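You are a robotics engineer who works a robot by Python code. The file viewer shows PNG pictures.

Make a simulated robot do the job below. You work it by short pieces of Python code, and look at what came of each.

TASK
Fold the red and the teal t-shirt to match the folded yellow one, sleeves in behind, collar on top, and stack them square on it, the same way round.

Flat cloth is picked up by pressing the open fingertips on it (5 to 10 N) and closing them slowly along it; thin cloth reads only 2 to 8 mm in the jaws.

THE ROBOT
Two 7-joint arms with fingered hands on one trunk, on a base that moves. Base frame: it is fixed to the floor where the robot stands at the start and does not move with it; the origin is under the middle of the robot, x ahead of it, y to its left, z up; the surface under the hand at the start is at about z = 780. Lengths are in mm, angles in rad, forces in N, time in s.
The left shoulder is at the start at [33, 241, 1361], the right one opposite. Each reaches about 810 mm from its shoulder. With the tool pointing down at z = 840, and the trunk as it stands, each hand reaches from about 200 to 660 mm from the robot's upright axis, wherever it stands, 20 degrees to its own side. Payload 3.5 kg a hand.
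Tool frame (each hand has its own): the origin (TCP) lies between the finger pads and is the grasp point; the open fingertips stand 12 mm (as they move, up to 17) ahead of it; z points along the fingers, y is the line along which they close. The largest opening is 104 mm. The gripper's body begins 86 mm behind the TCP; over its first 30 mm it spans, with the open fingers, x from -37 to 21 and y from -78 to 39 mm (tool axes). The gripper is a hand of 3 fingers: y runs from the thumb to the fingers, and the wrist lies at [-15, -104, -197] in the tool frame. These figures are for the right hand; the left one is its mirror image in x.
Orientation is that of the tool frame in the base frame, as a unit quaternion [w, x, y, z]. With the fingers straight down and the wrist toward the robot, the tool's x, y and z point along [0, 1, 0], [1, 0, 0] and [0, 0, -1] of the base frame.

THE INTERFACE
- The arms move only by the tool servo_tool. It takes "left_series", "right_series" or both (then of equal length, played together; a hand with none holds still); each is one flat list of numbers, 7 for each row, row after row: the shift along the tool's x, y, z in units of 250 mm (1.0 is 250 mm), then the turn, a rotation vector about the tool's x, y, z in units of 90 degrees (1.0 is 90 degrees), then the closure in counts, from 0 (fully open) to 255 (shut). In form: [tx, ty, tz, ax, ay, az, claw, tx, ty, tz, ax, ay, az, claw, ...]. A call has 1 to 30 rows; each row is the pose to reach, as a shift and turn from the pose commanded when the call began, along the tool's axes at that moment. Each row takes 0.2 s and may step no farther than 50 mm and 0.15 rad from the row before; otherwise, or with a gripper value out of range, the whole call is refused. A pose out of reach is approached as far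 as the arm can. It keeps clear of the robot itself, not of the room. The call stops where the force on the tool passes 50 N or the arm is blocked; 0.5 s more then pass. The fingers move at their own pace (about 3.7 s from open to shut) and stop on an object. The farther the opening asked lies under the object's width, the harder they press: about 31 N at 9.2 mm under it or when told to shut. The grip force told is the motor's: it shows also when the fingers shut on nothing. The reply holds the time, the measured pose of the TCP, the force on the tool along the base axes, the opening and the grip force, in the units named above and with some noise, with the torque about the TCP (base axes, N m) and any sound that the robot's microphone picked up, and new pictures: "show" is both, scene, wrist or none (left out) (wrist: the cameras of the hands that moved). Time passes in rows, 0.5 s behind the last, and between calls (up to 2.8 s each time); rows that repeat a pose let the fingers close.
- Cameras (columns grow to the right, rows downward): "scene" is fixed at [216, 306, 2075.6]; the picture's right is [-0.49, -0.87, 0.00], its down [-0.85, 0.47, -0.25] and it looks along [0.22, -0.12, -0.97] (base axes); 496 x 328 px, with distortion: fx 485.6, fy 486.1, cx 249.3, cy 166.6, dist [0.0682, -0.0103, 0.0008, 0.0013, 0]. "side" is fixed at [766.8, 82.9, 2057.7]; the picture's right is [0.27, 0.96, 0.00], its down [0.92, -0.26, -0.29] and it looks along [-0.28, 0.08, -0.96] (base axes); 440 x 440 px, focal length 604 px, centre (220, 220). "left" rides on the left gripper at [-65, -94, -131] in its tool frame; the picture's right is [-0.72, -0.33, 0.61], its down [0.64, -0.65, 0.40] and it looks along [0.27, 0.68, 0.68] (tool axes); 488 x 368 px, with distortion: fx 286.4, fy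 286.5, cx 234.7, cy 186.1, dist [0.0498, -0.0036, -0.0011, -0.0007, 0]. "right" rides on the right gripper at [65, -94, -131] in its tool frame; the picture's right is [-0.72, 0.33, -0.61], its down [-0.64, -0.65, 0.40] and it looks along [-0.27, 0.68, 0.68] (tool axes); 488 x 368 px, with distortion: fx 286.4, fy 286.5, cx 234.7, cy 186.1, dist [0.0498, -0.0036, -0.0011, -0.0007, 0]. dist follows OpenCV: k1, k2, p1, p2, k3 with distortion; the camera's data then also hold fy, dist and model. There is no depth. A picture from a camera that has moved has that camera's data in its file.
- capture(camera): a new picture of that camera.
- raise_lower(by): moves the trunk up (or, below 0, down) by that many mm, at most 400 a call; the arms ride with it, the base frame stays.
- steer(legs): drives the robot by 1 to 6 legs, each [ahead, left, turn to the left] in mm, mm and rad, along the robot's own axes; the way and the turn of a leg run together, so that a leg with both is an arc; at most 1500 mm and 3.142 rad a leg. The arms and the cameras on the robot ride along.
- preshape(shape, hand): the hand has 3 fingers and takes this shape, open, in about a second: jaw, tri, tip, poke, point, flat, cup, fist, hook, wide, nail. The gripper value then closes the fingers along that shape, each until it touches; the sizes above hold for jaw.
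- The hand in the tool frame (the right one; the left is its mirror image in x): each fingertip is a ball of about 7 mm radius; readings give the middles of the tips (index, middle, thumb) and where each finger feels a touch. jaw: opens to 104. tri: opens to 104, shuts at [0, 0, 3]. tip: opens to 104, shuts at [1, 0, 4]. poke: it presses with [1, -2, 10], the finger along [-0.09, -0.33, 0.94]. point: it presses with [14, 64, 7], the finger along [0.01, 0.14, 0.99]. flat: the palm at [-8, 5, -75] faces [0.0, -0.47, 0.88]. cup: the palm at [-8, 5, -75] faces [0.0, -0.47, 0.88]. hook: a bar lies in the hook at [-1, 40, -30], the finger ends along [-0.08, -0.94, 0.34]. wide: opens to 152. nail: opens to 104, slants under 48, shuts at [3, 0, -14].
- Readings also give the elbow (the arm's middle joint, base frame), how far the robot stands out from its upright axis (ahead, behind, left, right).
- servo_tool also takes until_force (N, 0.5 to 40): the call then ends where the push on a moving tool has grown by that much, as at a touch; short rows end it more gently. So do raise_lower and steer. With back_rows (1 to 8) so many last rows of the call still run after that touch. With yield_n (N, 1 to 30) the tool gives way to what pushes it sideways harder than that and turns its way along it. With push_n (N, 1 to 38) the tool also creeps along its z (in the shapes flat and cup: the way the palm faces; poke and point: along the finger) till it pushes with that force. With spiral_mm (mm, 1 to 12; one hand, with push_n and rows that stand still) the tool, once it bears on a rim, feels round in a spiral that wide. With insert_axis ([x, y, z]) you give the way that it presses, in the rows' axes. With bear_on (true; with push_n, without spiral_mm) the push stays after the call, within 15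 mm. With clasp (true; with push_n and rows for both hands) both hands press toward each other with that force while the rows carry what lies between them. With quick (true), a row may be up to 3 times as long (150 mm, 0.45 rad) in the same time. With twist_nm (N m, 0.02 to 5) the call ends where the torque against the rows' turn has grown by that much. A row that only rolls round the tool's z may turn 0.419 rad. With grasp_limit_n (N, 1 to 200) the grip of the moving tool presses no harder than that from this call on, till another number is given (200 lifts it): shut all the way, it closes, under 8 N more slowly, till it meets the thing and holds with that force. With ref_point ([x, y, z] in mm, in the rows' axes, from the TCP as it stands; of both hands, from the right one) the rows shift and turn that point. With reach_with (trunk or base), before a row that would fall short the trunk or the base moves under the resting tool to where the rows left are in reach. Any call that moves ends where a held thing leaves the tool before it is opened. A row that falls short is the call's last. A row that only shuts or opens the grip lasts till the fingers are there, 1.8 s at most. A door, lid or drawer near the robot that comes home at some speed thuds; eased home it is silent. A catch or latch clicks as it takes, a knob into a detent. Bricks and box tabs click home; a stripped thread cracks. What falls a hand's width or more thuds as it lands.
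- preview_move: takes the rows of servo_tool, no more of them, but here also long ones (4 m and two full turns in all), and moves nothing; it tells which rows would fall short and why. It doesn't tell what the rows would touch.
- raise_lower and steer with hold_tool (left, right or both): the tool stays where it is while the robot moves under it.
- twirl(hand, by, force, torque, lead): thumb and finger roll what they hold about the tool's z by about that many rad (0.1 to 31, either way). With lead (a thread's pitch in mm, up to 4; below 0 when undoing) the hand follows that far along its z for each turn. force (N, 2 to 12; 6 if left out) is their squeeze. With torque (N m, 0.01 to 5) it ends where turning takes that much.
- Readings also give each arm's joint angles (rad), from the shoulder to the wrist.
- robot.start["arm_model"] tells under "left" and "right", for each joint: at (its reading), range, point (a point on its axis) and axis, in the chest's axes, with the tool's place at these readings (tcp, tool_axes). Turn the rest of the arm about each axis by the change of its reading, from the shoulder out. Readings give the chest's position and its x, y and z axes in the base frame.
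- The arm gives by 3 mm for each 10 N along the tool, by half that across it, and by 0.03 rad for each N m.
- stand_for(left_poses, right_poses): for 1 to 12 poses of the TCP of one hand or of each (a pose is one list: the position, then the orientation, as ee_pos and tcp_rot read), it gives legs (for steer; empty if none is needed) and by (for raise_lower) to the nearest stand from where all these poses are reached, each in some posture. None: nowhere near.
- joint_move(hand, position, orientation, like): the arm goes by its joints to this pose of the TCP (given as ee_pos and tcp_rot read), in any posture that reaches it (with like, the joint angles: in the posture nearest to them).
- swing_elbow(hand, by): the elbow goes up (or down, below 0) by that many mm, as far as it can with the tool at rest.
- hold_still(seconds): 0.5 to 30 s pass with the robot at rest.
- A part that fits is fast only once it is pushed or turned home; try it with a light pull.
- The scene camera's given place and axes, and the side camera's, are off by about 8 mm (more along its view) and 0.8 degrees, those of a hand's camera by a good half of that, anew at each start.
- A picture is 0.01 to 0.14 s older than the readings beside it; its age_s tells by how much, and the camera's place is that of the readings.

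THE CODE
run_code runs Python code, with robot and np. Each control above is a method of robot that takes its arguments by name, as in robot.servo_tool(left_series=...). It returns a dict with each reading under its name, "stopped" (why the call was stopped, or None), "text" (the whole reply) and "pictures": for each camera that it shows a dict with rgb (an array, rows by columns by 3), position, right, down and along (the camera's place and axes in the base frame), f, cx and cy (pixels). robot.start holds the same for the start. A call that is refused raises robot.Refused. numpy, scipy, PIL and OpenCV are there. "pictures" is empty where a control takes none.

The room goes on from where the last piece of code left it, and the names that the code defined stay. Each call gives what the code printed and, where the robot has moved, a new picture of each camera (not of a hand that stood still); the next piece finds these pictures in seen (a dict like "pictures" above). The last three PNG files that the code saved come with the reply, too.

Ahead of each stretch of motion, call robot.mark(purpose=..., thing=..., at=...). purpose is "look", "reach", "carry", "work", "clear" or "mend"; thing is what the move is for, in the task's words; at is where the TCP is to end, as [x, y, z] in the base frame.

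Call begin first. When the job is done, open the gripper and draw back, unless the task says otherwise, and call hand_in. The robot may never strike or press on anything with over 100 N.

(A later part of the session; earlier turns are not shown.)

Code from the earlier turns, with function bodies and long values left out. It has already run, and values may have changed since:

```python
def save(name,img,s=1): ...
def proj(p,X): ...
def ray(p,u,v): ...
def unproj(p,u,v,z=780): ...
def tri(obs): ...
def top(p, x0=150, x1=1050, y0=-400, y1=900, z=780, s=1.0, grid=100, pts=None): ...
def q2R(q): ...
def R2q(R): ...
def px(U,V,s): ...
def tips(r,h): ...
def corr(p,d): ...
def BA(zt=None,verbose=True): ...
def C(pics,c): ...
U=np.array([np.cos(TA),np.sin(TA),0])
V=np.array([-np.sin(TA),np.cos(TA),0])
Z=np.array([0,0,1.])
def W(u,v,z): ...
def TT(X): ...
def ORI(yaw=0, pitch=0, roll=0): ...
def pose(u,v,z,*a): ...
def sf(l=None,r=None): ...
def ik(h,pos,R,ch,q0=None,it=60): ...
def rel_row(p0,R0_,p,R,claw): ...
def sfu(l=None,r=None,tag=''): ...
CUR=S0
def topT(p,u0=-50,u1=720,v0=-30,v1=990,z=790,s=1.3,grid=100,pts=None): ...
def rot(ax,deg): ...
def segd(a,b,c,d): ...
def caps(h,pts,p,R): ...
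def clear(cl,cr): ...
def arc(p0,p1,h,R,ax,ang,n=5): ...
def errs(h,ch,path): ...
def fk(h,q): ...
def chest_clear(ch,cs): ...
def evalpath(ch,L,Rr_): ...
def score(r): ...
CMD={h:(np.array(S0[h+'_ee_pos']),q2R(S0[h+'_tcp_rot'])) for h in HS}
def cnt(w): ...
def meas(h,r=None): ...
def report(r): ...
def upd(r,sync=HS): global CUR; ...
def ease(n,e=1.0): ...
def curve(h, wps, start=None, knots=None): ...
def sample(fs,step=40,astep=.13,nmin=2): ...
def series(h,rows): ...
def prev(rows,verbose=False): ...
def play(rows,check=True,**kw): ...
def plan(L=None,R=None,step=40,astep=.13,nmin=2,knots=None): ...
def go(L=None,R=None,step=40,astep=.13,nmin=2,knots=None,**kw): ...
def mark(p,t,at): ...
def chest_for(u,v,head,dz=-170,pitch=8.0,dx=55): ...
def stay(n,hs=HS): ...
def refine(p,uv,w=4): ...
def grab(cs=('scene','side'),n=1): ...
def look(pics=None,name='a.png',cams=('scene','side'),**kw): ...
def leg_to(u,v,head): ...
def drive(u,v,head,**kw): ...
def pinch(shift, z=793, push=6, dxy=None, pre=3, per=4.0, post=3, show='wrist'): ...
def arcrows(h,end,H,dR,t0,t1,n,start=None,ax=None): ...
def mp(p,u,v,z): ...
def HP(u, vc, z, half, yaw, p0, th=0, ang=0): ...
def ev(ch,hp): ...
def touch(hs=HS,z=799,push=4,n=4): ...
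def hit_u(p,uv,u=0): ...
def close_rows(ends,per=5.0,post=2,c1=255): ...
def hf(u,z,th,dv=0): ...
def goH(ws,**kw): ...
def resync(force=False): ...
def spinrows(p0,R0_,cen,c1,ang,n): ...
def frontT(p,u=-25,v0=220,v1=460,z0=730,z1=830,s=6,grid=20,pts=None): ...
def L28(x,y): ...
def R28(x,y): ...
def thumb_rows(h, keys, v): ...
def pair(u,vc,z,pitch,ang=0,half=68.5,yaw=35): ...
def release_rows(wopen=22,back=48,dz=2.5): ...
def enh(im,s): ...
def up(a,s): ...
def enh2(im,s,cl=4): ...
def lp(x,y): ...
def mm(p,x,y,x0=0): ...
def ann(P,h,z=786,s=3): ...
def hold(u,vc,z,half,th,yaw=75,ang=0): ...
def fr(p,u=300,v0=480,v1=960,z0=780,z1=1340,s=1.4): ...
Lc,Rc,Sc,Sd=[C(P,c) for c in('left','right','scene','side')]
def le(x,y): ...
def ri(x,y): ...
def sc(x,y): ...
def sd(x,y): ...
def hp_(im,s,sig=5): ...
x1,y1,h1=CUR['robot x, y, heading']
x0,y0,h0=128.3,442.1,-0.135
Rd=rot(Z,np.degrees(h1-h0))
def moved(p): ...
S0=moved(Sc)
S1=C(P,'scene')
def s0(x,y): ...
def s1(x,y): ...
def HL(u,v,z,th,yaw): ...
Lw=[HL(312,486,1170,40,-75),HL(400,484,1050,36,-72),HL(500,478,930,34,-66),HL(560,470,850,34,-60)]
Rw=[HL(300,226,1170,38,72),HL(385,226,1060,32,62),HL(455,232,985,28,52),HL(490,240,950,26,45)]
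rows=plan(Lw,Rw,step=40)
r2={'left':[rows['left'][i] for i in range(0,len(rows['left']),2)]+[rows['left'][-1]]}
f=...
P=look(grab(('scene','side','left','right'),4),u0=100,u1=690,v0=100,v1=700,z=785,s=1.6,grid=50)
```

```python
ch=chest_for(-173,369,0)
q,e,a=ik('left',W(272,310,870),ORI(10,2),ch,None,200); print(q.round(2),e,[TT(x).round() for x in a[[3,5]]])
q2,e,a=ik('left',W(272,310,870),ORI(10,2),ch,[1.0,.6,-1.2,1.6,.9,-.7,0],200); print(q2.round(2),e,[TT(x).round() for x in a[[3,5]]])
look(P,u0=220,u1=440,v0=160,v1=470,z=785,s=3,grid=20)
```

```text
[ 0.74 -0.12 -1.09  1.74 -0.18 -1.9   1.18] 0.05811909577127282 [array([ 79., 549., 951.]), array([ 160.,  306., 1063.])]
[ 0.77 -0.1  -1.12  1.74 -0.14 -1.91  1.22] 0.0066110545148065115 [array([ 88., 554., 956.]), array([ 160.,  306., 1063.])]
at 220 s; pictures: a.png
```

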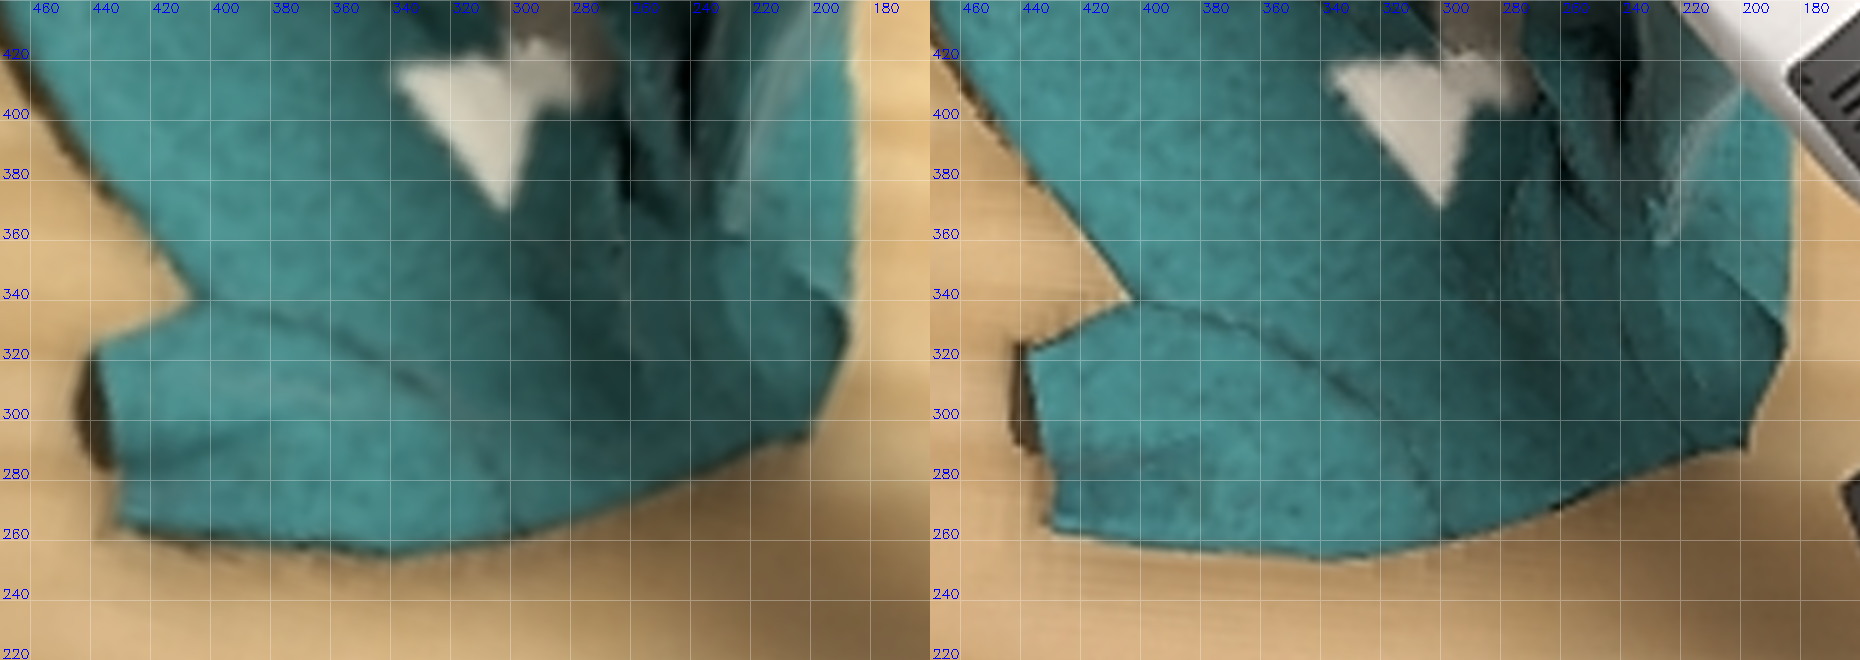

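```python
S0=set(robot.start.keys())|{"left joints allow a turn about the tool's z of","right joints allow a turn about the tool's z of"}
best=None
for seed in ([1.1,.3,-1.5,1.75,.5,-1.5,.8],[1.3,.3,-1.7,1.75,.7,-1.3,.6],[1.0,.2,-1.3,1.75,.3,-1.6,.9]):
    q,e,a=ik('left',W(282,312,868),ORI(-2,2),ch,seed,200); print(q.round(2),round(e,1),TT(a[3]).round())
q,e,a=ik('left',W(282,312,868),ORI(-2,2),ch,[1.1,.3,-1.5,1.75,.5,-1.5,.8],200)
mark('reach','teal t-shirt, shoulder',W(281,303,793))
r=upd(robot.joint_move(hand='left',position=W(282,312,868).tolist(),orientation=[float(x) for x in R2q(ORI(-2,2))],like=q.tolist()),['left'])
print(np.round(CUR['left_joint angles'],2))
r=go(L=[(W(281,304,812),ORI(2,2),cnt(34))],step=25,show='wrist')
P=grab(('scene','side','left'),3)
save('a.png',ann(P,'left'))
```

```text
[ 1.05  0.08 -1.36  1.79  0.25 -1.74  1.38] 0.2 [ 145.  605. 1008.]
[ 1.18  0.1  -1.48  1.79  0.37 -1.7   1.51] 0.1 [ 164.  610. 1037.]
[ 0.94  0.05 -1.25  1.79  0.13 -1.76  1.25] 0.5 [125. 596. 984.]
t 222.8 stopped None | stand [-173.  369.] head -0.1 chest z 1192.5 bow 8.0
  left [281.9 311.9 868.1] F [-0.1, -0.4, -0.5] w 40.0 g 0.0
  right [490.2 239.9 950.2] F [1.0, 1.3, -0.3] w 2.9 g 31.4
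[ 1.08  0.08 -1.38  1.76  0.28 -1.71  1.39]
t 224.1 stopped None | stand [-173.  369.] head -0.1 chest z 1192.5 bow 8.0
  left [280.9 304.2 811.7] F [-0.8, 0.1, 0.1] w 34.2 g 0.1
  right [490.2 239.9 950.2] F [1.2, 1.4, -0.7] w 2.9 g 31.1
at 224 s; pictures: scene, left, side, a.png
```

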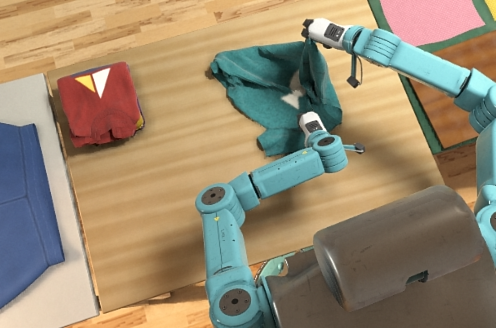

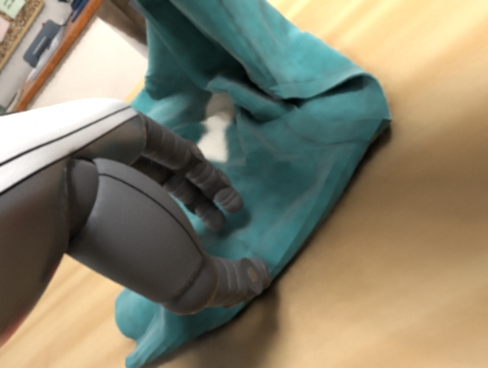

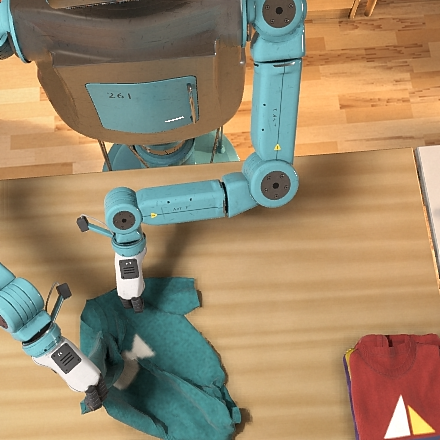

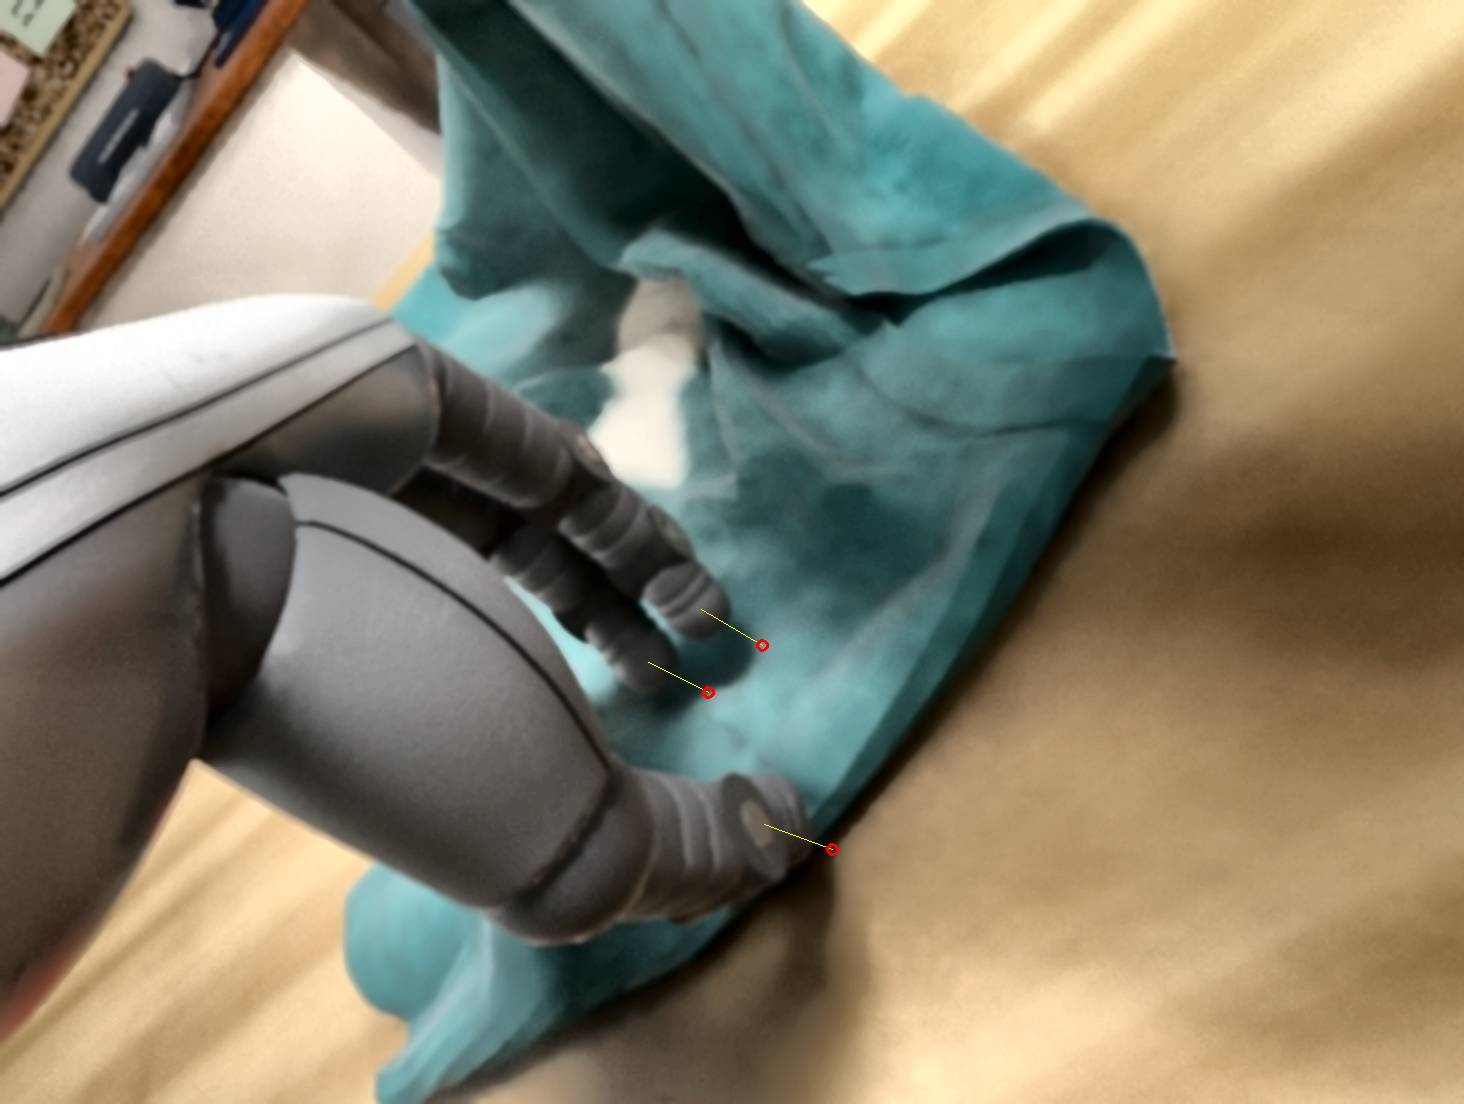

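```python
r=pinch({'left':14},z=794,dxy={'left':-2*U})
if 0.5<r['left_width']<12 or True:
    Lw=[(W(290,350,806),ORI(-2,2)),(W(278,440,806),ORI(-8,2)),(W(265,515,801),ORI(-12,2))]
    Rw=[(W(470,190,925),rot(V,-20)@ORI(42,2)),(W(400,145,862),rot(V,-10)@ORI(38,2)),(W(325,146,800),ORI(35,2))]
    rows=plan(Lw,Rw,step=28,knots=[0,.28,.64,1]); print(len(rows['left']),prev(rows,True))
P=grab(('left',),3); save('a.png',enh(P['left']['rgb'],2))
```

```text
t 225.3 stopped None | stand [-173.  369.] head -0.1 chest z 1192.5 bow 8.0
  left [278.7 303.9 794.1] F [-0.7, 0.0, 0.3] w 34.6 g 0.0
  right [490.1 239.8 950.2] F [1.1, 1.2, -0.5] w 2.9 g 30.9
t 228.5 stopped None | stand [-173.  369.] head -0.1 chest z 1192.6 bow 7.9
  left [293.4 304.2 792.8] F [-2.0, 1.1, 5.9] w 4.0 g 30.6
  right [489.8 240.  950.4] F [1.2, 1.4, -0.8] w 2.9 g 31.2
   > left_mean force: [-1.77, 1.04, 6.59]
   > right_mean force: [0.97, 1.34, -0.53]
PREVIEW every row is in reach
left fingertips at the last pose, as now bent (base frame): [[525.0, 173.0, 796.0], [529.0, 189.0, 799.0], [514.0, 183.0, 798.0]]
right fingertips at the last pose, as now bent (base frame): [[520.0, -182.0, 796.0], [518.0, -202.0, 799.0], [510.0, -191.0, 800.0]]
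14 True
at 229 s; pictures: scene, left, side, a.png
```

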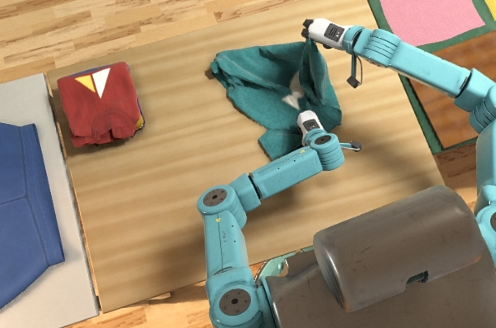

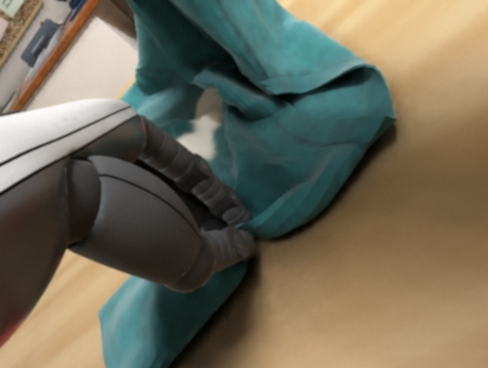

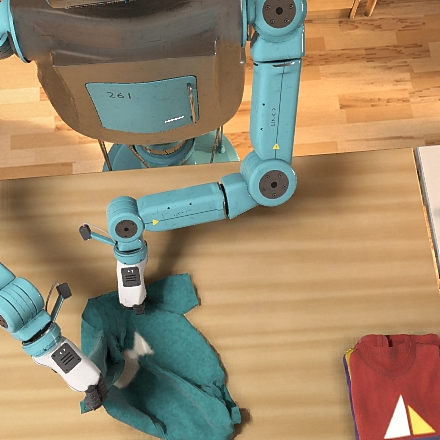

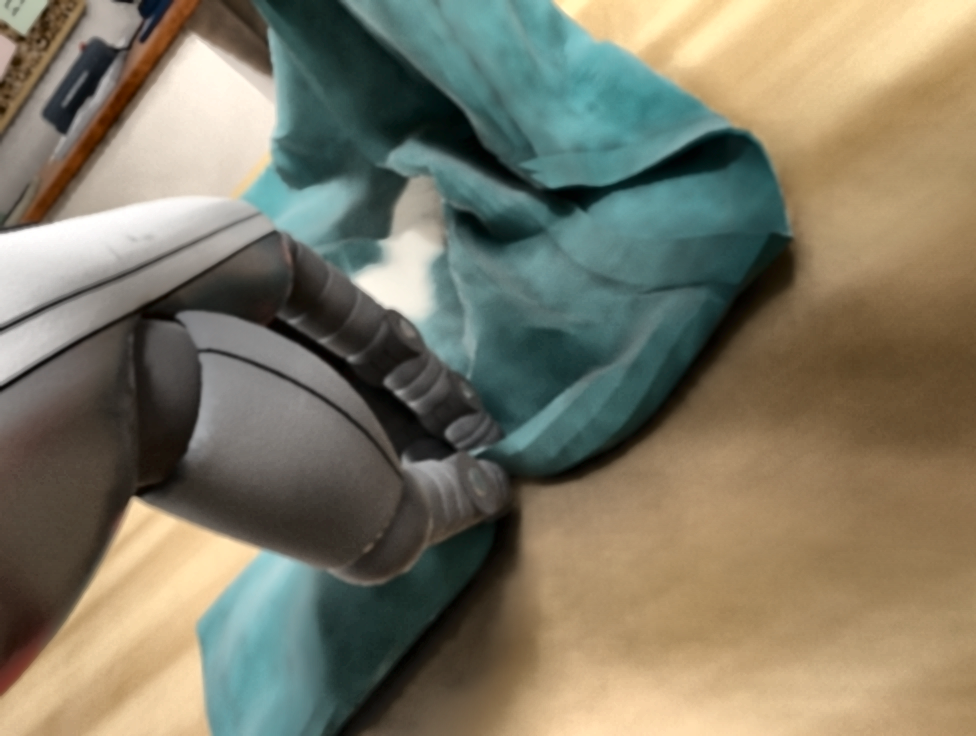

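```python
mark('work','teal t-shirt, spread the shoulders',Rw[-1][0])
r=play(rows,check=False,show='wrist')
P=look(grab(('scene','side','left','right'),4),u0=100,u1=690,v0=50,v1=720,z=785,s=1.45,grid=50)
save('b.png',np.hstack([enh(P['left']['rgb'],2),enh(P['right']['rgb'],2)]))
```

```text
t 231.7 stopped None | stand [-173.  369.] head -0.1 chest z 1192.0 bow 8.0
  left [264.9 514.5 799.2] F [-0.7, -2.6, -0.5] w 0.0 g 31.4
  right [324.8 146.2 800.2] F [-0.1, 1.6, 0.4] w 2.9 g 30.8
at 232 s; pictures: scene, right, left, side, a.png, b.png
```

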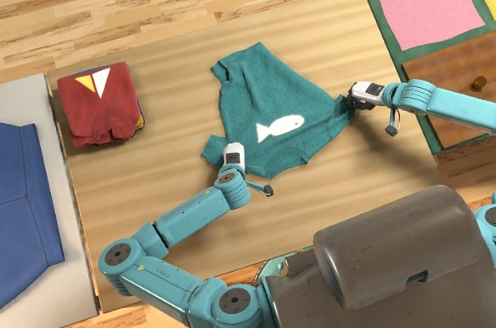

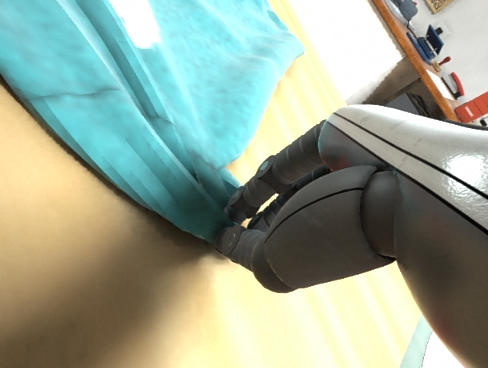

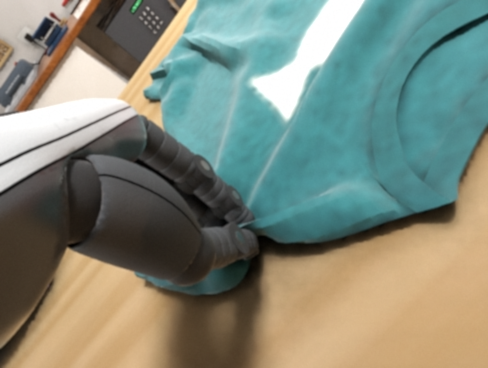

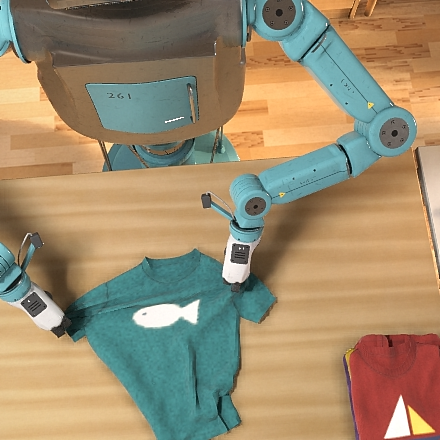

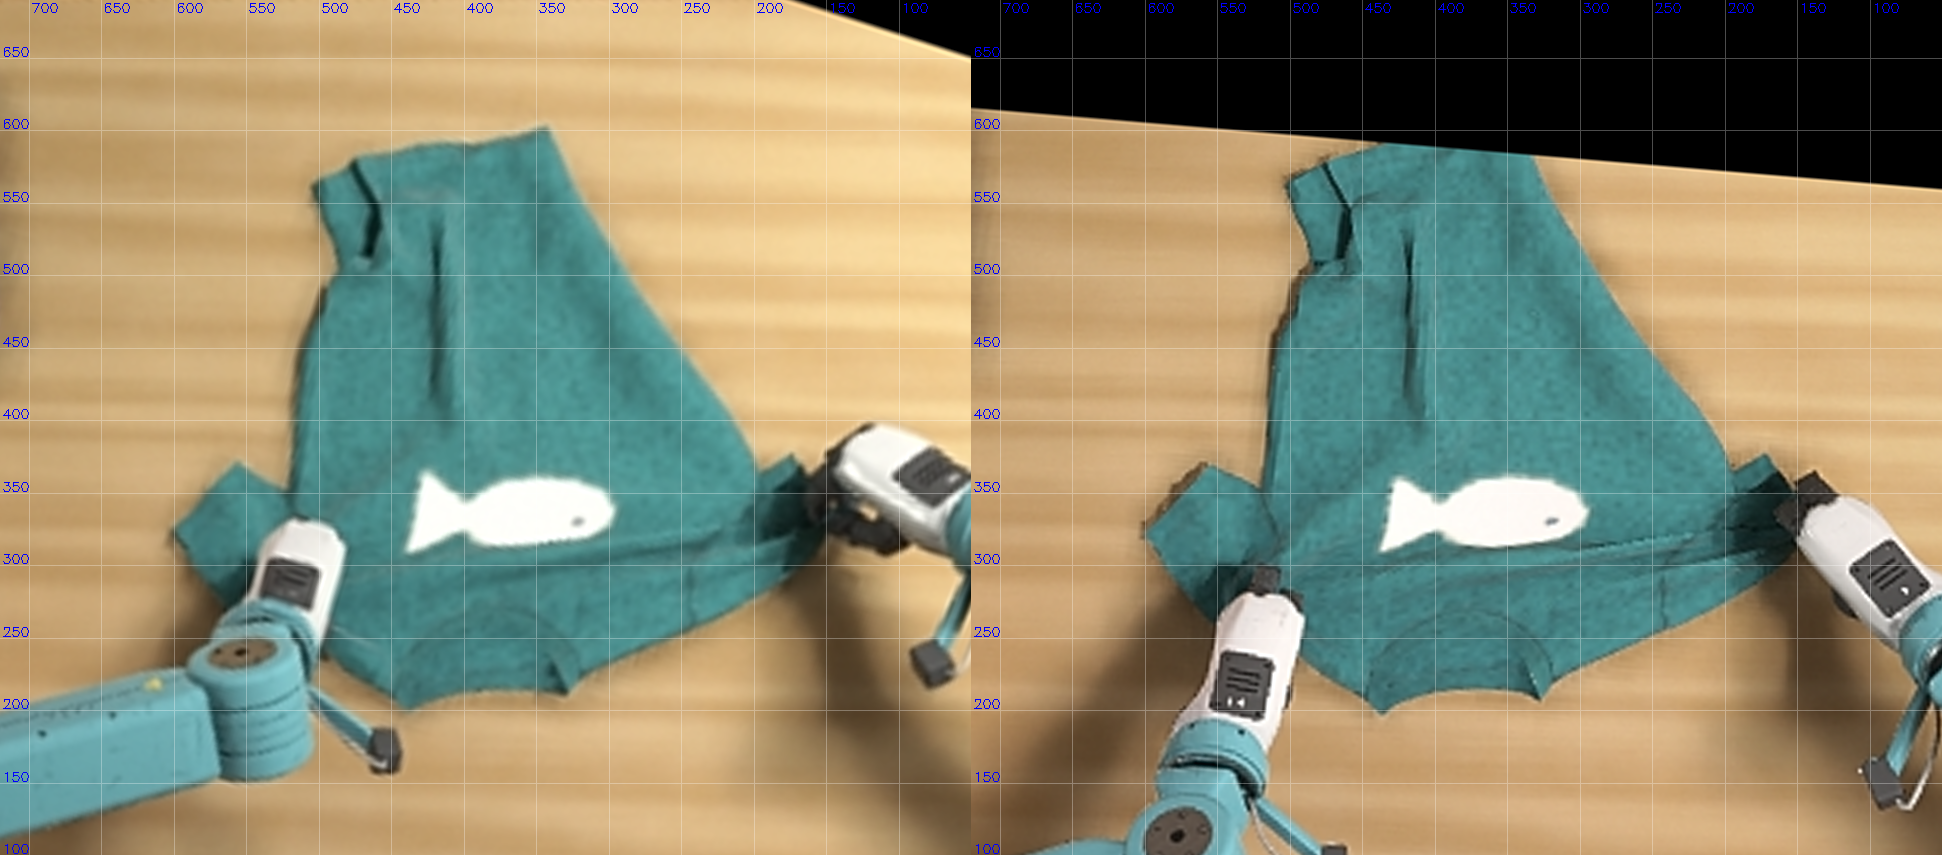

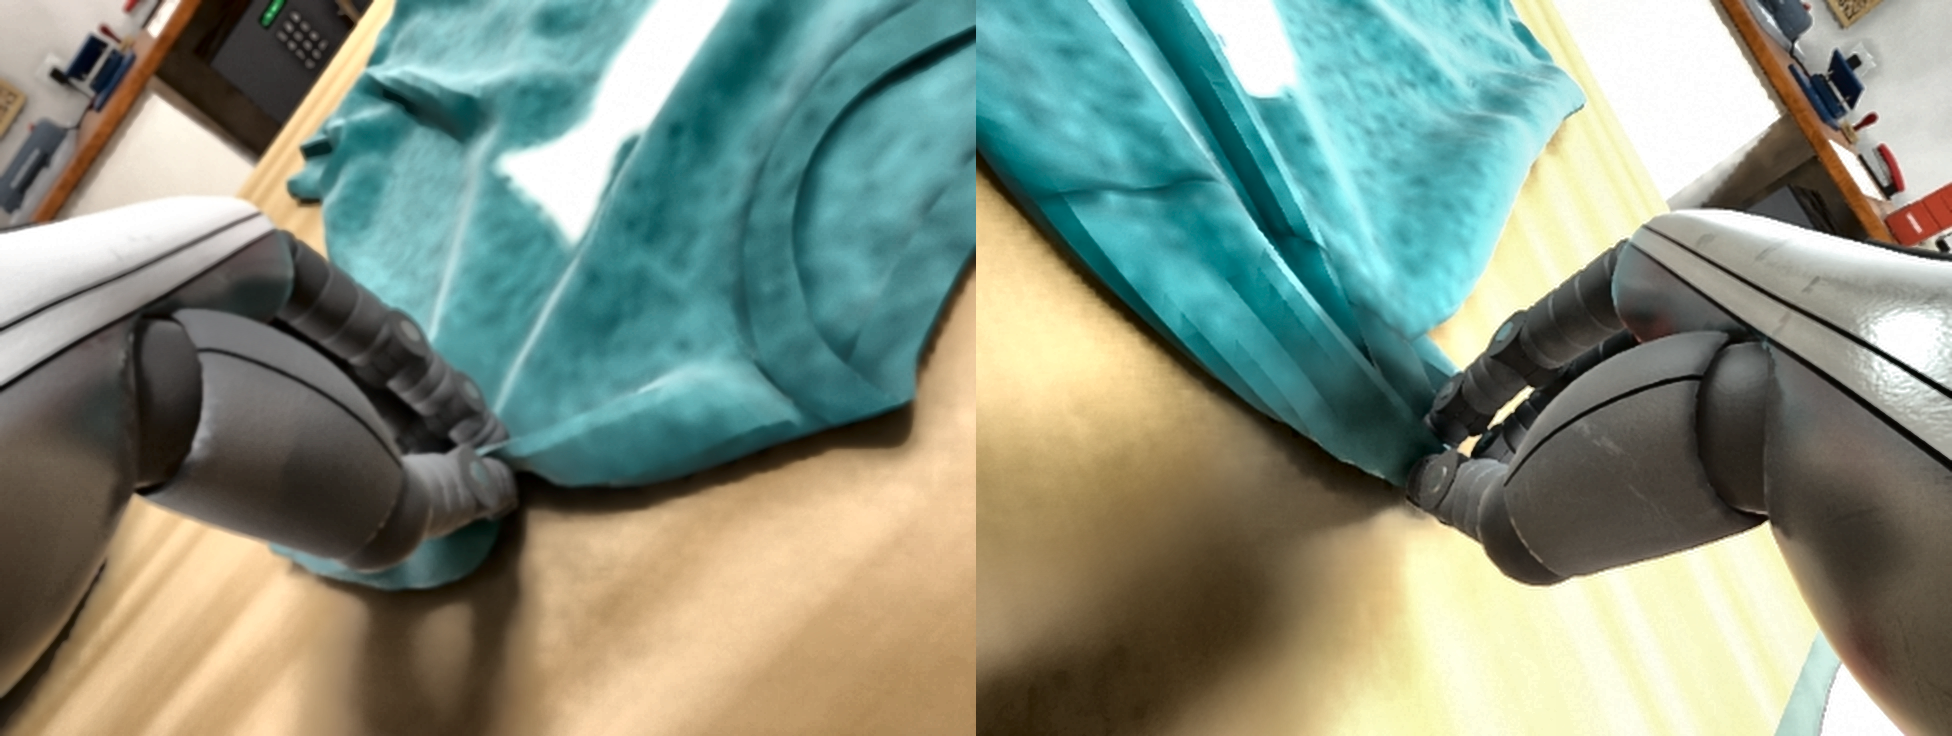

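```python
mark('reach','teal t-shirt, other shoulder',W(276,248,793))
p,R=CMD['right']; y=R[:,1]
r=go(R=[(p-y*6-Z*3,None,cnt(16)),(p-y*12+Z*4,None,cnt(32)),(W(300,175,832),ORI(28,2),cnt(34)),(W(278,240,826),ORI(20,2),cnt(34)),(W(275,247,811),ORI(18,2),cnt(34))],knots=[0,.2,.4,.62,.86,1],nmin=13,show='wrist')
P=look(grab(('scene','side','right'),4),u0=170,u1=420,v0=110,v1=420,z=785,s=3,grid=20)
save('b.png',ann(P,'right'))
```

```text
t 235.0 stopped None | stand [-173.  369.] head -0.1 chest z 1192.0 bow 8.0
  left [265.1 514.9 799.3] F [-0.3, -0.2, -1.0] w 0.0 g 31.2
  right [274.9 246.3 811.2] F [0.4, 0.0, 0.1] w 32.8 g 0.2
at 235 s; pictures: scene, right, side, a.png, b.png
```

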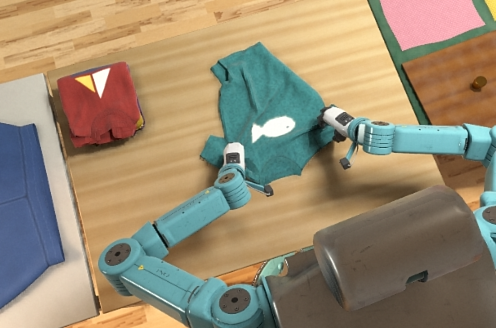

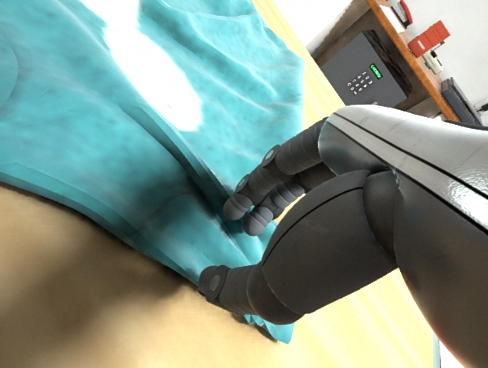

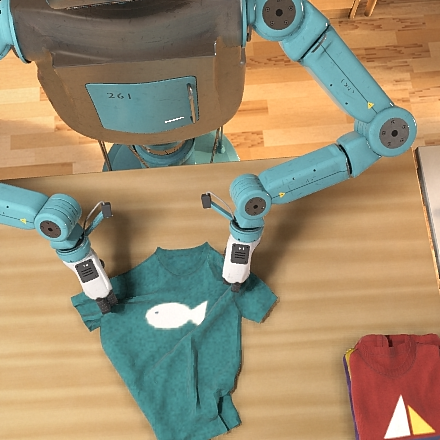

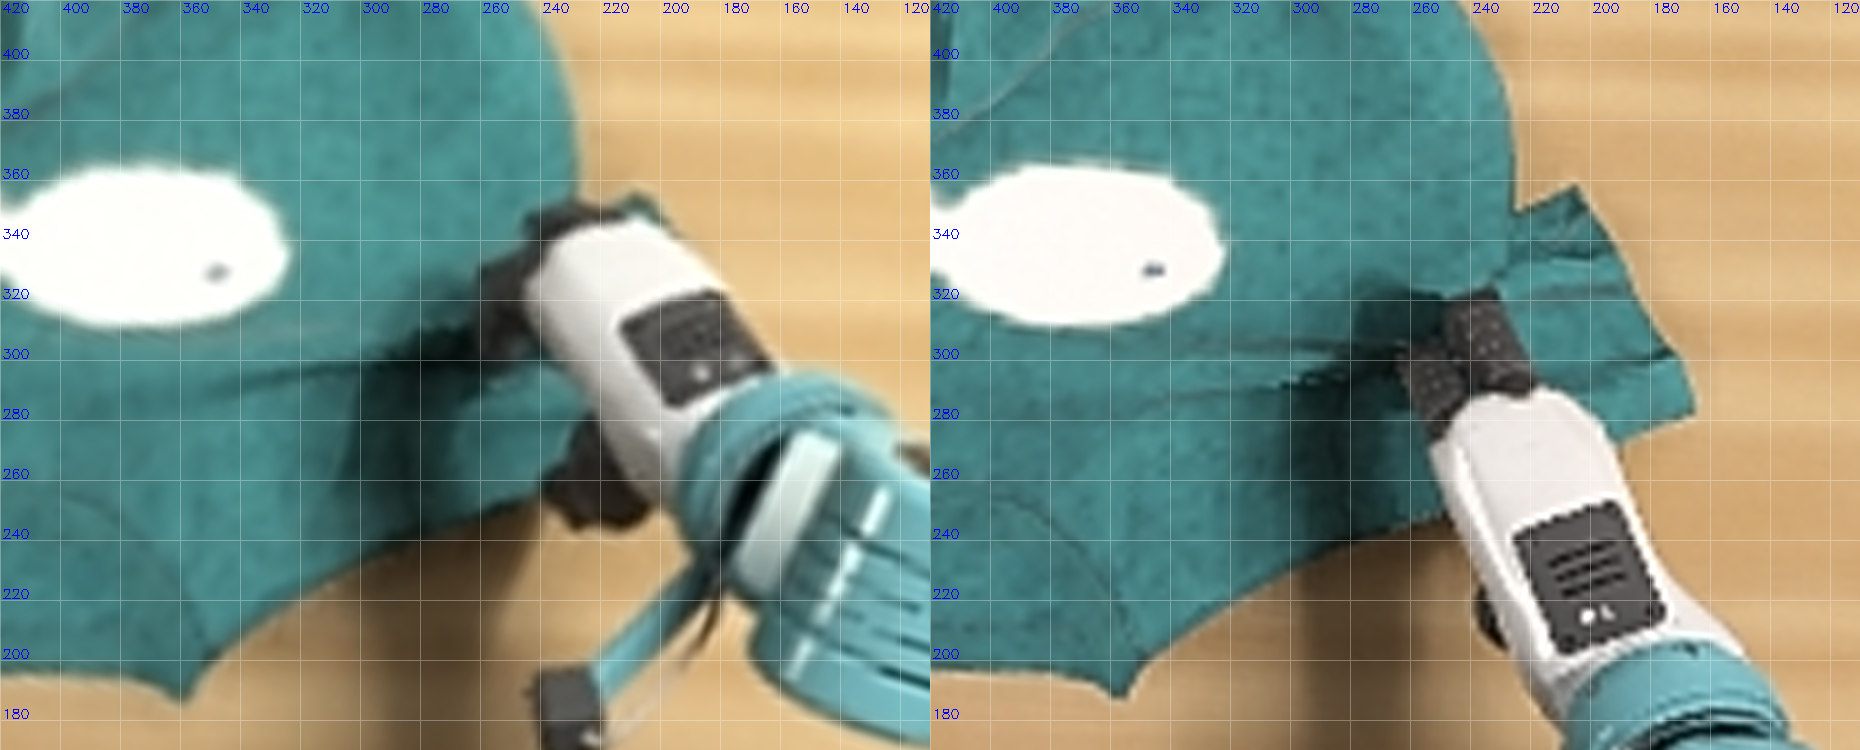

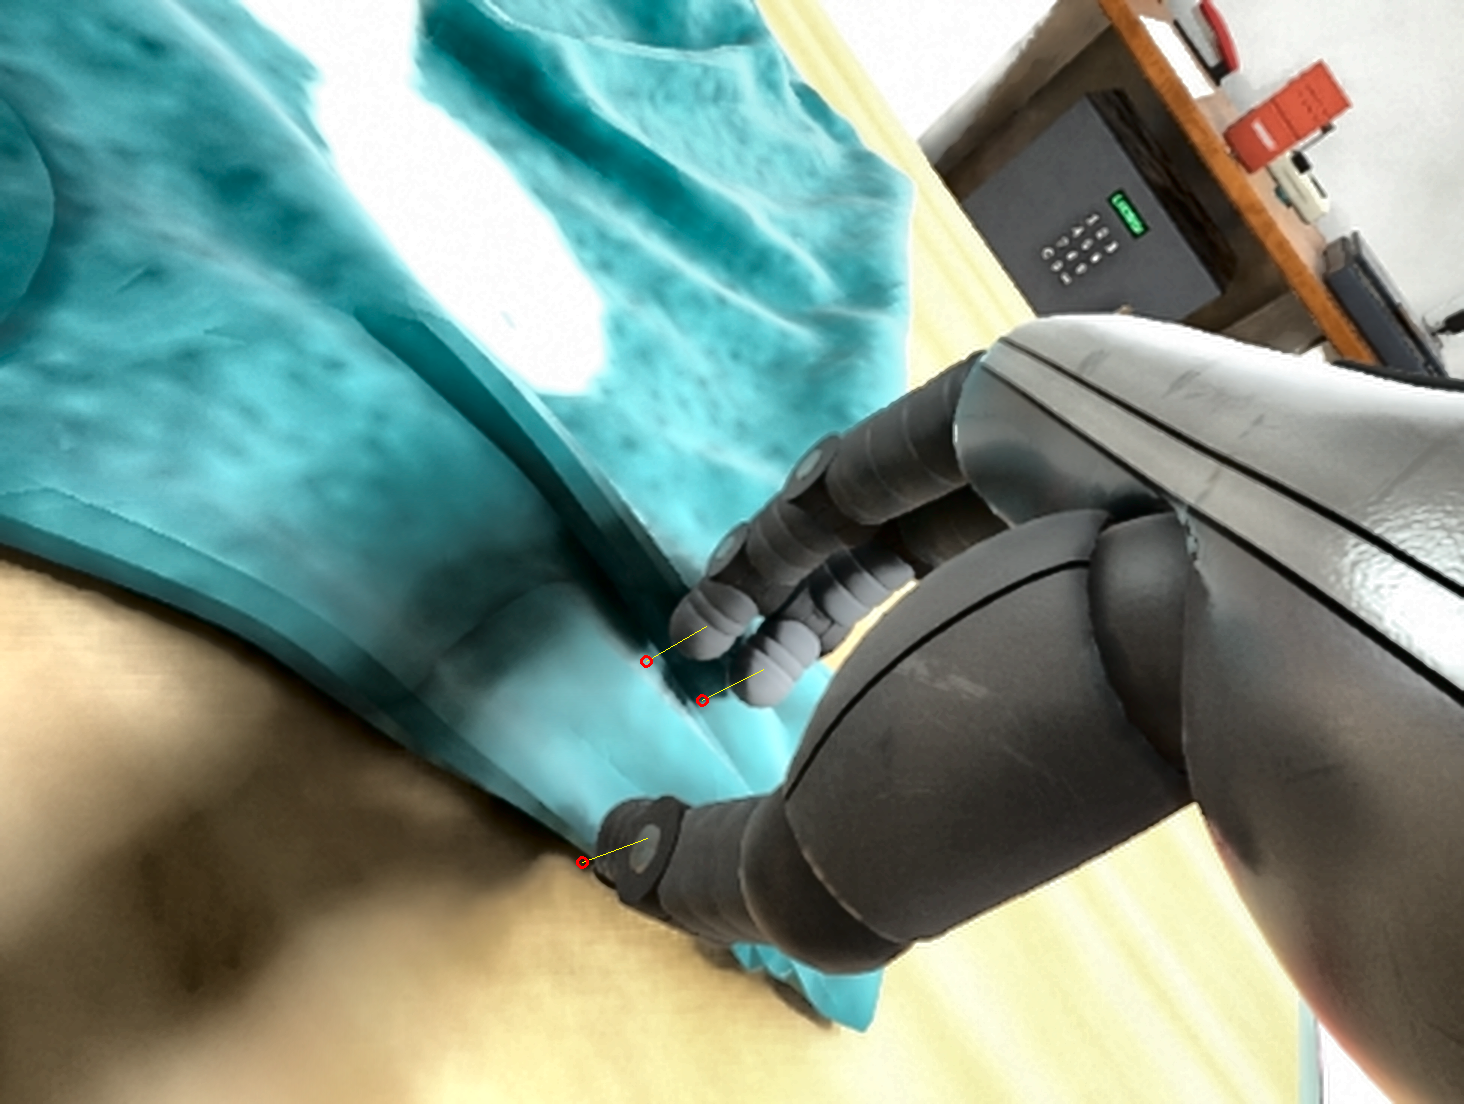

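```python
r=go(R=[(W(266,268,808),ORI(16,2)),(W(262,276,797),ORI(15,2))],step=12)
r=pinch({'right':14},z=794)
P=look(grab(('scene','side','right'),3),u0=130,u1=650,v0=130,v1=650,z=785,s=1.8,grid=50)
```

```text
t 236.4 stopped None | stand [-173.  369.] head -0.1 chest z 1192.0 bow 8.0
  left [265.1 514.9 799.3] F [-0.6, -0.2, -0.5] w 0.0 g 30.8
  right [261.7 275.7 797.3] F [-0.2, -0.3, -0.1] w 32.8 g 0.0
t 237.1 stopped None | stand [-173.  369.] head -0.1 chest z 1192.0 bow 8.0
  left [265.1 514.9 799.2] F [-0.7, -0.4, -0.8] w 0.0 g 31.3
  right [261.7 275.8 794.1] F [-0.1, -0.6, 0.7] w 32.8 g 0.0
t 240.7 stopped None | stand [-173.  369.] head -0.1 chest z 1192.0 bow 8.0
  left [264.8 514.8 799.4] F [-0.2, -0.4, -1.0] w 0.0 g 31.3
  right [276.3 279.6 792.2] F [0.3, -1.8, 7.1] w 5.0 g 30.3
   > left_mean force: [-0.22, -0.52, -0.79]
   > right_mean force: [-0.24, -1.2, 6.57]
at 241 s; pictures: scene, right, side, a.png
```

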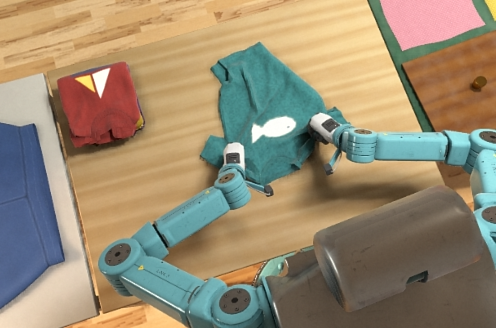

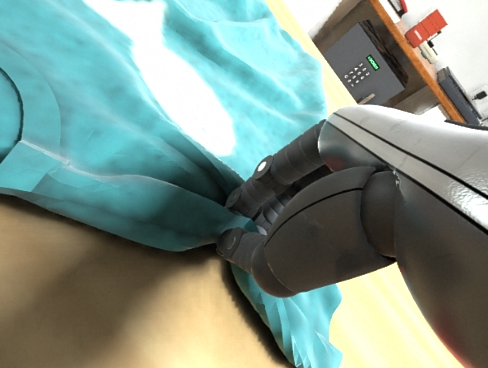

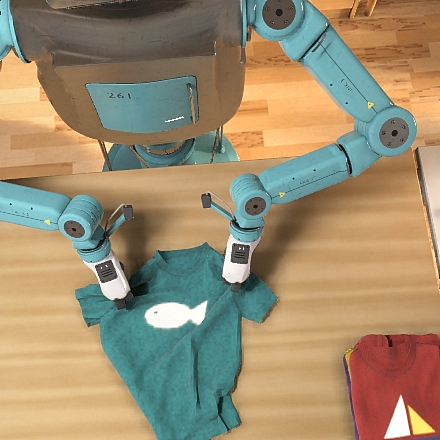

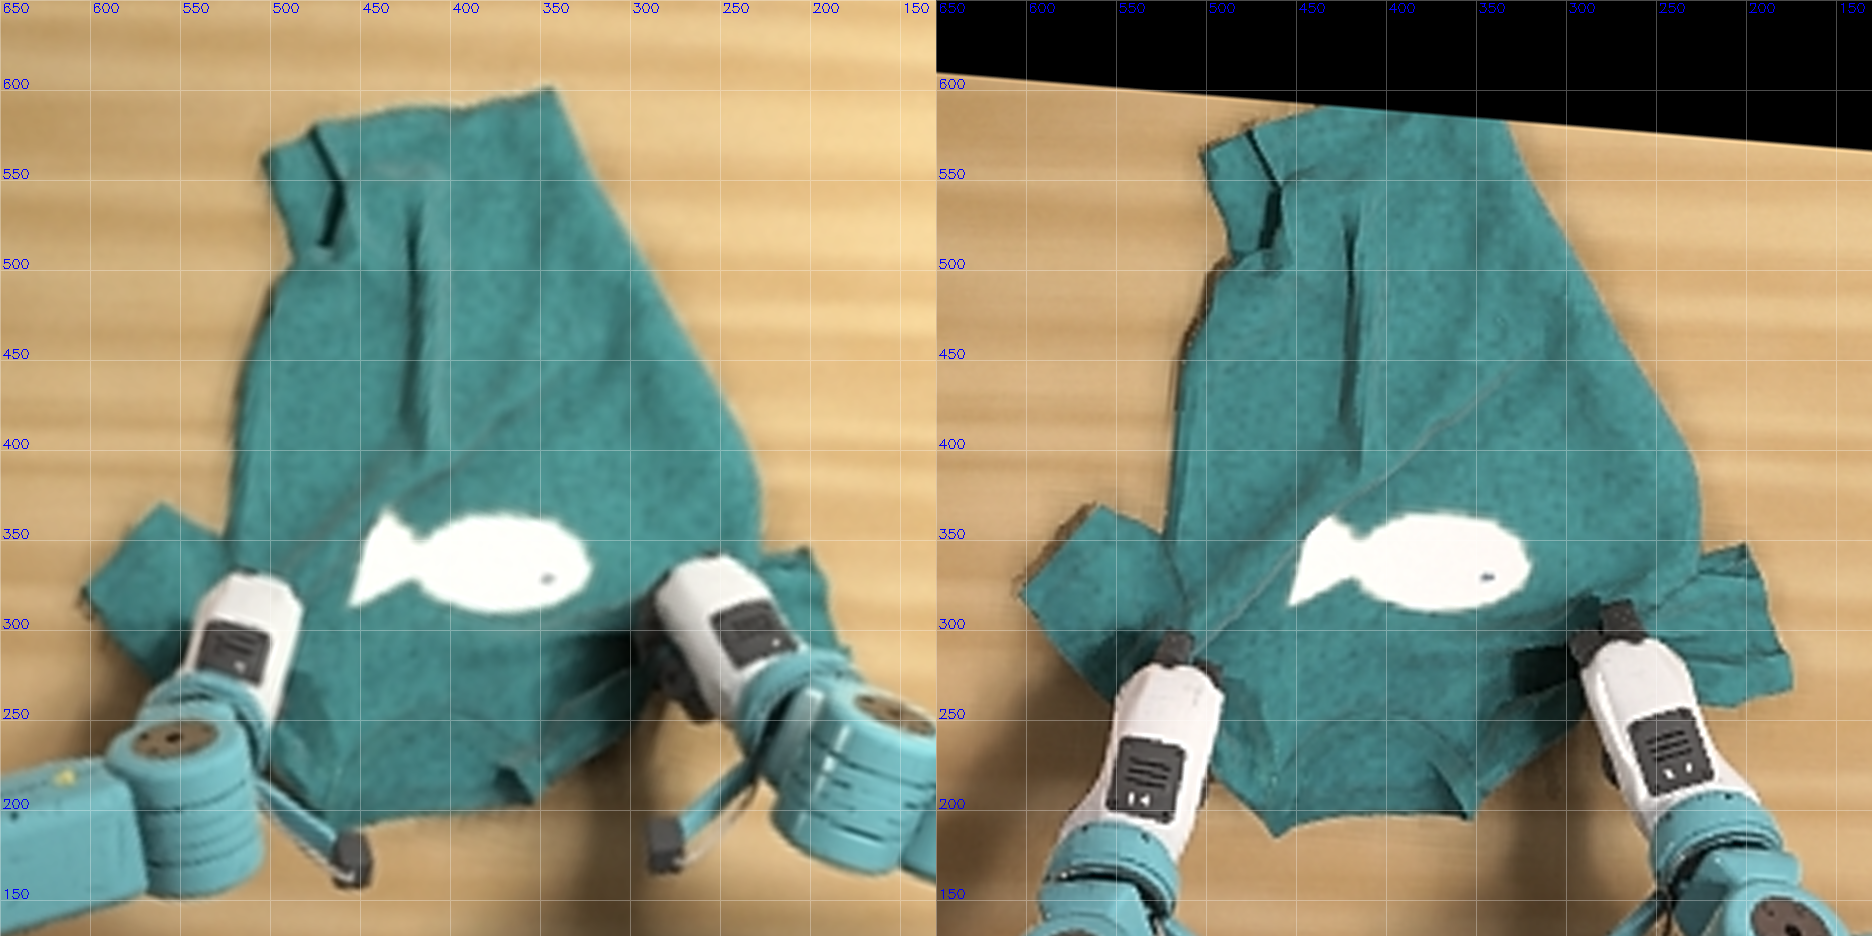

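```python
def sh(u,z,pitch,yaw=0,half=131,vc=372,ang=0):
    Rz=rot(Z,ang); c=W(u,vc,z)
    return {'left':(c+Rz@V*half,Rz@rot(V,-pitch)@ORI(-yaw,0)),'right':(c-Rz@V*half,Rz@rot(V,-pitch)@ORI(yaw,0))}
ws=[sh(268,850,6,13,126,393),sh(250,1020,28,10,130,382),sh(225,1215,55,8,132,372)]
rows=plan([w['left'] for w in ws],[w['right'] for w in ws],step=45); print(len(rows['left']))
if prev(rows,True):
    mark('work','teal t-shirt, hang by the shoulders',ws[-1]['left'][0])
    r=play(rows,check=False,show='wrist')
    P=grab(('scene','side','left','right'),4)
    save('a.png',np.hstack([enh(P['scene']['rgb'][:260,130:450],3),enh(P['side']['rgb'][100:360,:320],3)]))
    save('b.png',np.hstack([enh(P['left']['rgb'],2),enh(P['right']['rgb'],2)]))
```

```text
13
PREVIEW left hand would fall short: row 5, 6, 7, 8, 9, 10, 11, 12, 13 (row 5: joint 4 at its end (1 is at the shoulder); short by 4.0 mm and 0.017 rad; the last pose is in reach with the trunk moved by -250.0 mm; with reach_with the robot looks for a place from which the rows are in reach)
right hand would fall short: row 6, 7, 8, 9, 10, 11, 12, 13 (row 6: joint 4 at its end (1 is at the shoulder); short by 22.0 mm and 0.052 rad; the last pose is in reach with the trunk moved by -250.0 mm; with reach_with the robot looks for a place from which the rows are in reach)
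left fingertips at the last pose, as now bent (base frame): [[485.0, 170.0, 1216.0], [486.0, 186.0, 1217.0], [477.0, 178.0, 1207.0]]
right fingertips at the last pose, as now bent (base frame): [[438.0, -76.0, 1219.0], [433.0, -93.0, 1219.0], [428.0, -81.0, 1214.0]]
at 241 s; pictures: scene, side
```

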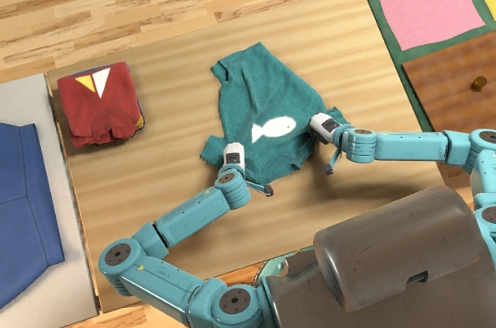

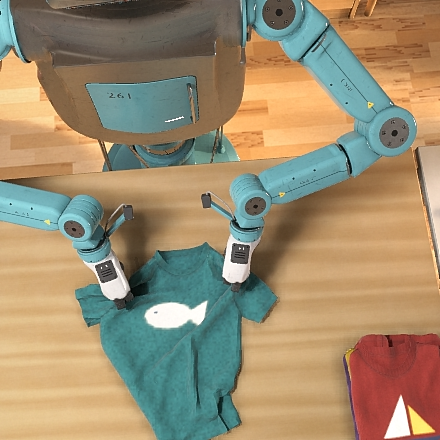

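```python
ws=[sh(278,850,5,13,126,393),sh(335,1020,24,12,130,382),sh(400,1205,45,12,132,372)]
rows=plan([w['left'] for w in ws],[w['right'] for w in ws],step=45); print(len(rows['left']))
if prev(rows,True):
    mark('work','teal t-shirt, hang by the shoulders',ws[-1]['left'][0])
    r=play(rows,check=False,show='wrist')
    P=grab(('scene','side','left','right'),4)
    save('a.png',np.hstack([enh(P['scene']['rgb'][:260,130:450],3),enh(P['side']['rgb'][150:410,:320],3)]))
    save('b.png',np.hstack([enh(P['left']['rgb'],2),enh(P['right']['rgb'],2)]))
```

```text
13
PREVIEW every row is in reach
left fingertips at the last pose, as now bent (base frame): [[657.0, 137.0, 1204.0], [659.0, 153.0, 1207.0], [648.0, 146.0, 1198.0]]
right fingertips at the last pose, as now bent (base frame): [[610.0, -107.0, 1207.0], [607.0, -125.0, 1208.0], [600.0, -114.0, 1204.0]]
t 243.8 stopped None | stand [-173.  369.] head -0.1 chest z 1191.8 bow 8.0
  left [ 400.3  504.6 1203.9] F [-0.8, -2.1, -2.5] w 0.0 g 30.6
  right [ 399.6  239.4 1204.5] F [1.0, 2.7, -0.6] w 2.2 g 30.9
at 244 s; pictures: scene, right, left, side, a.png, b.png
```

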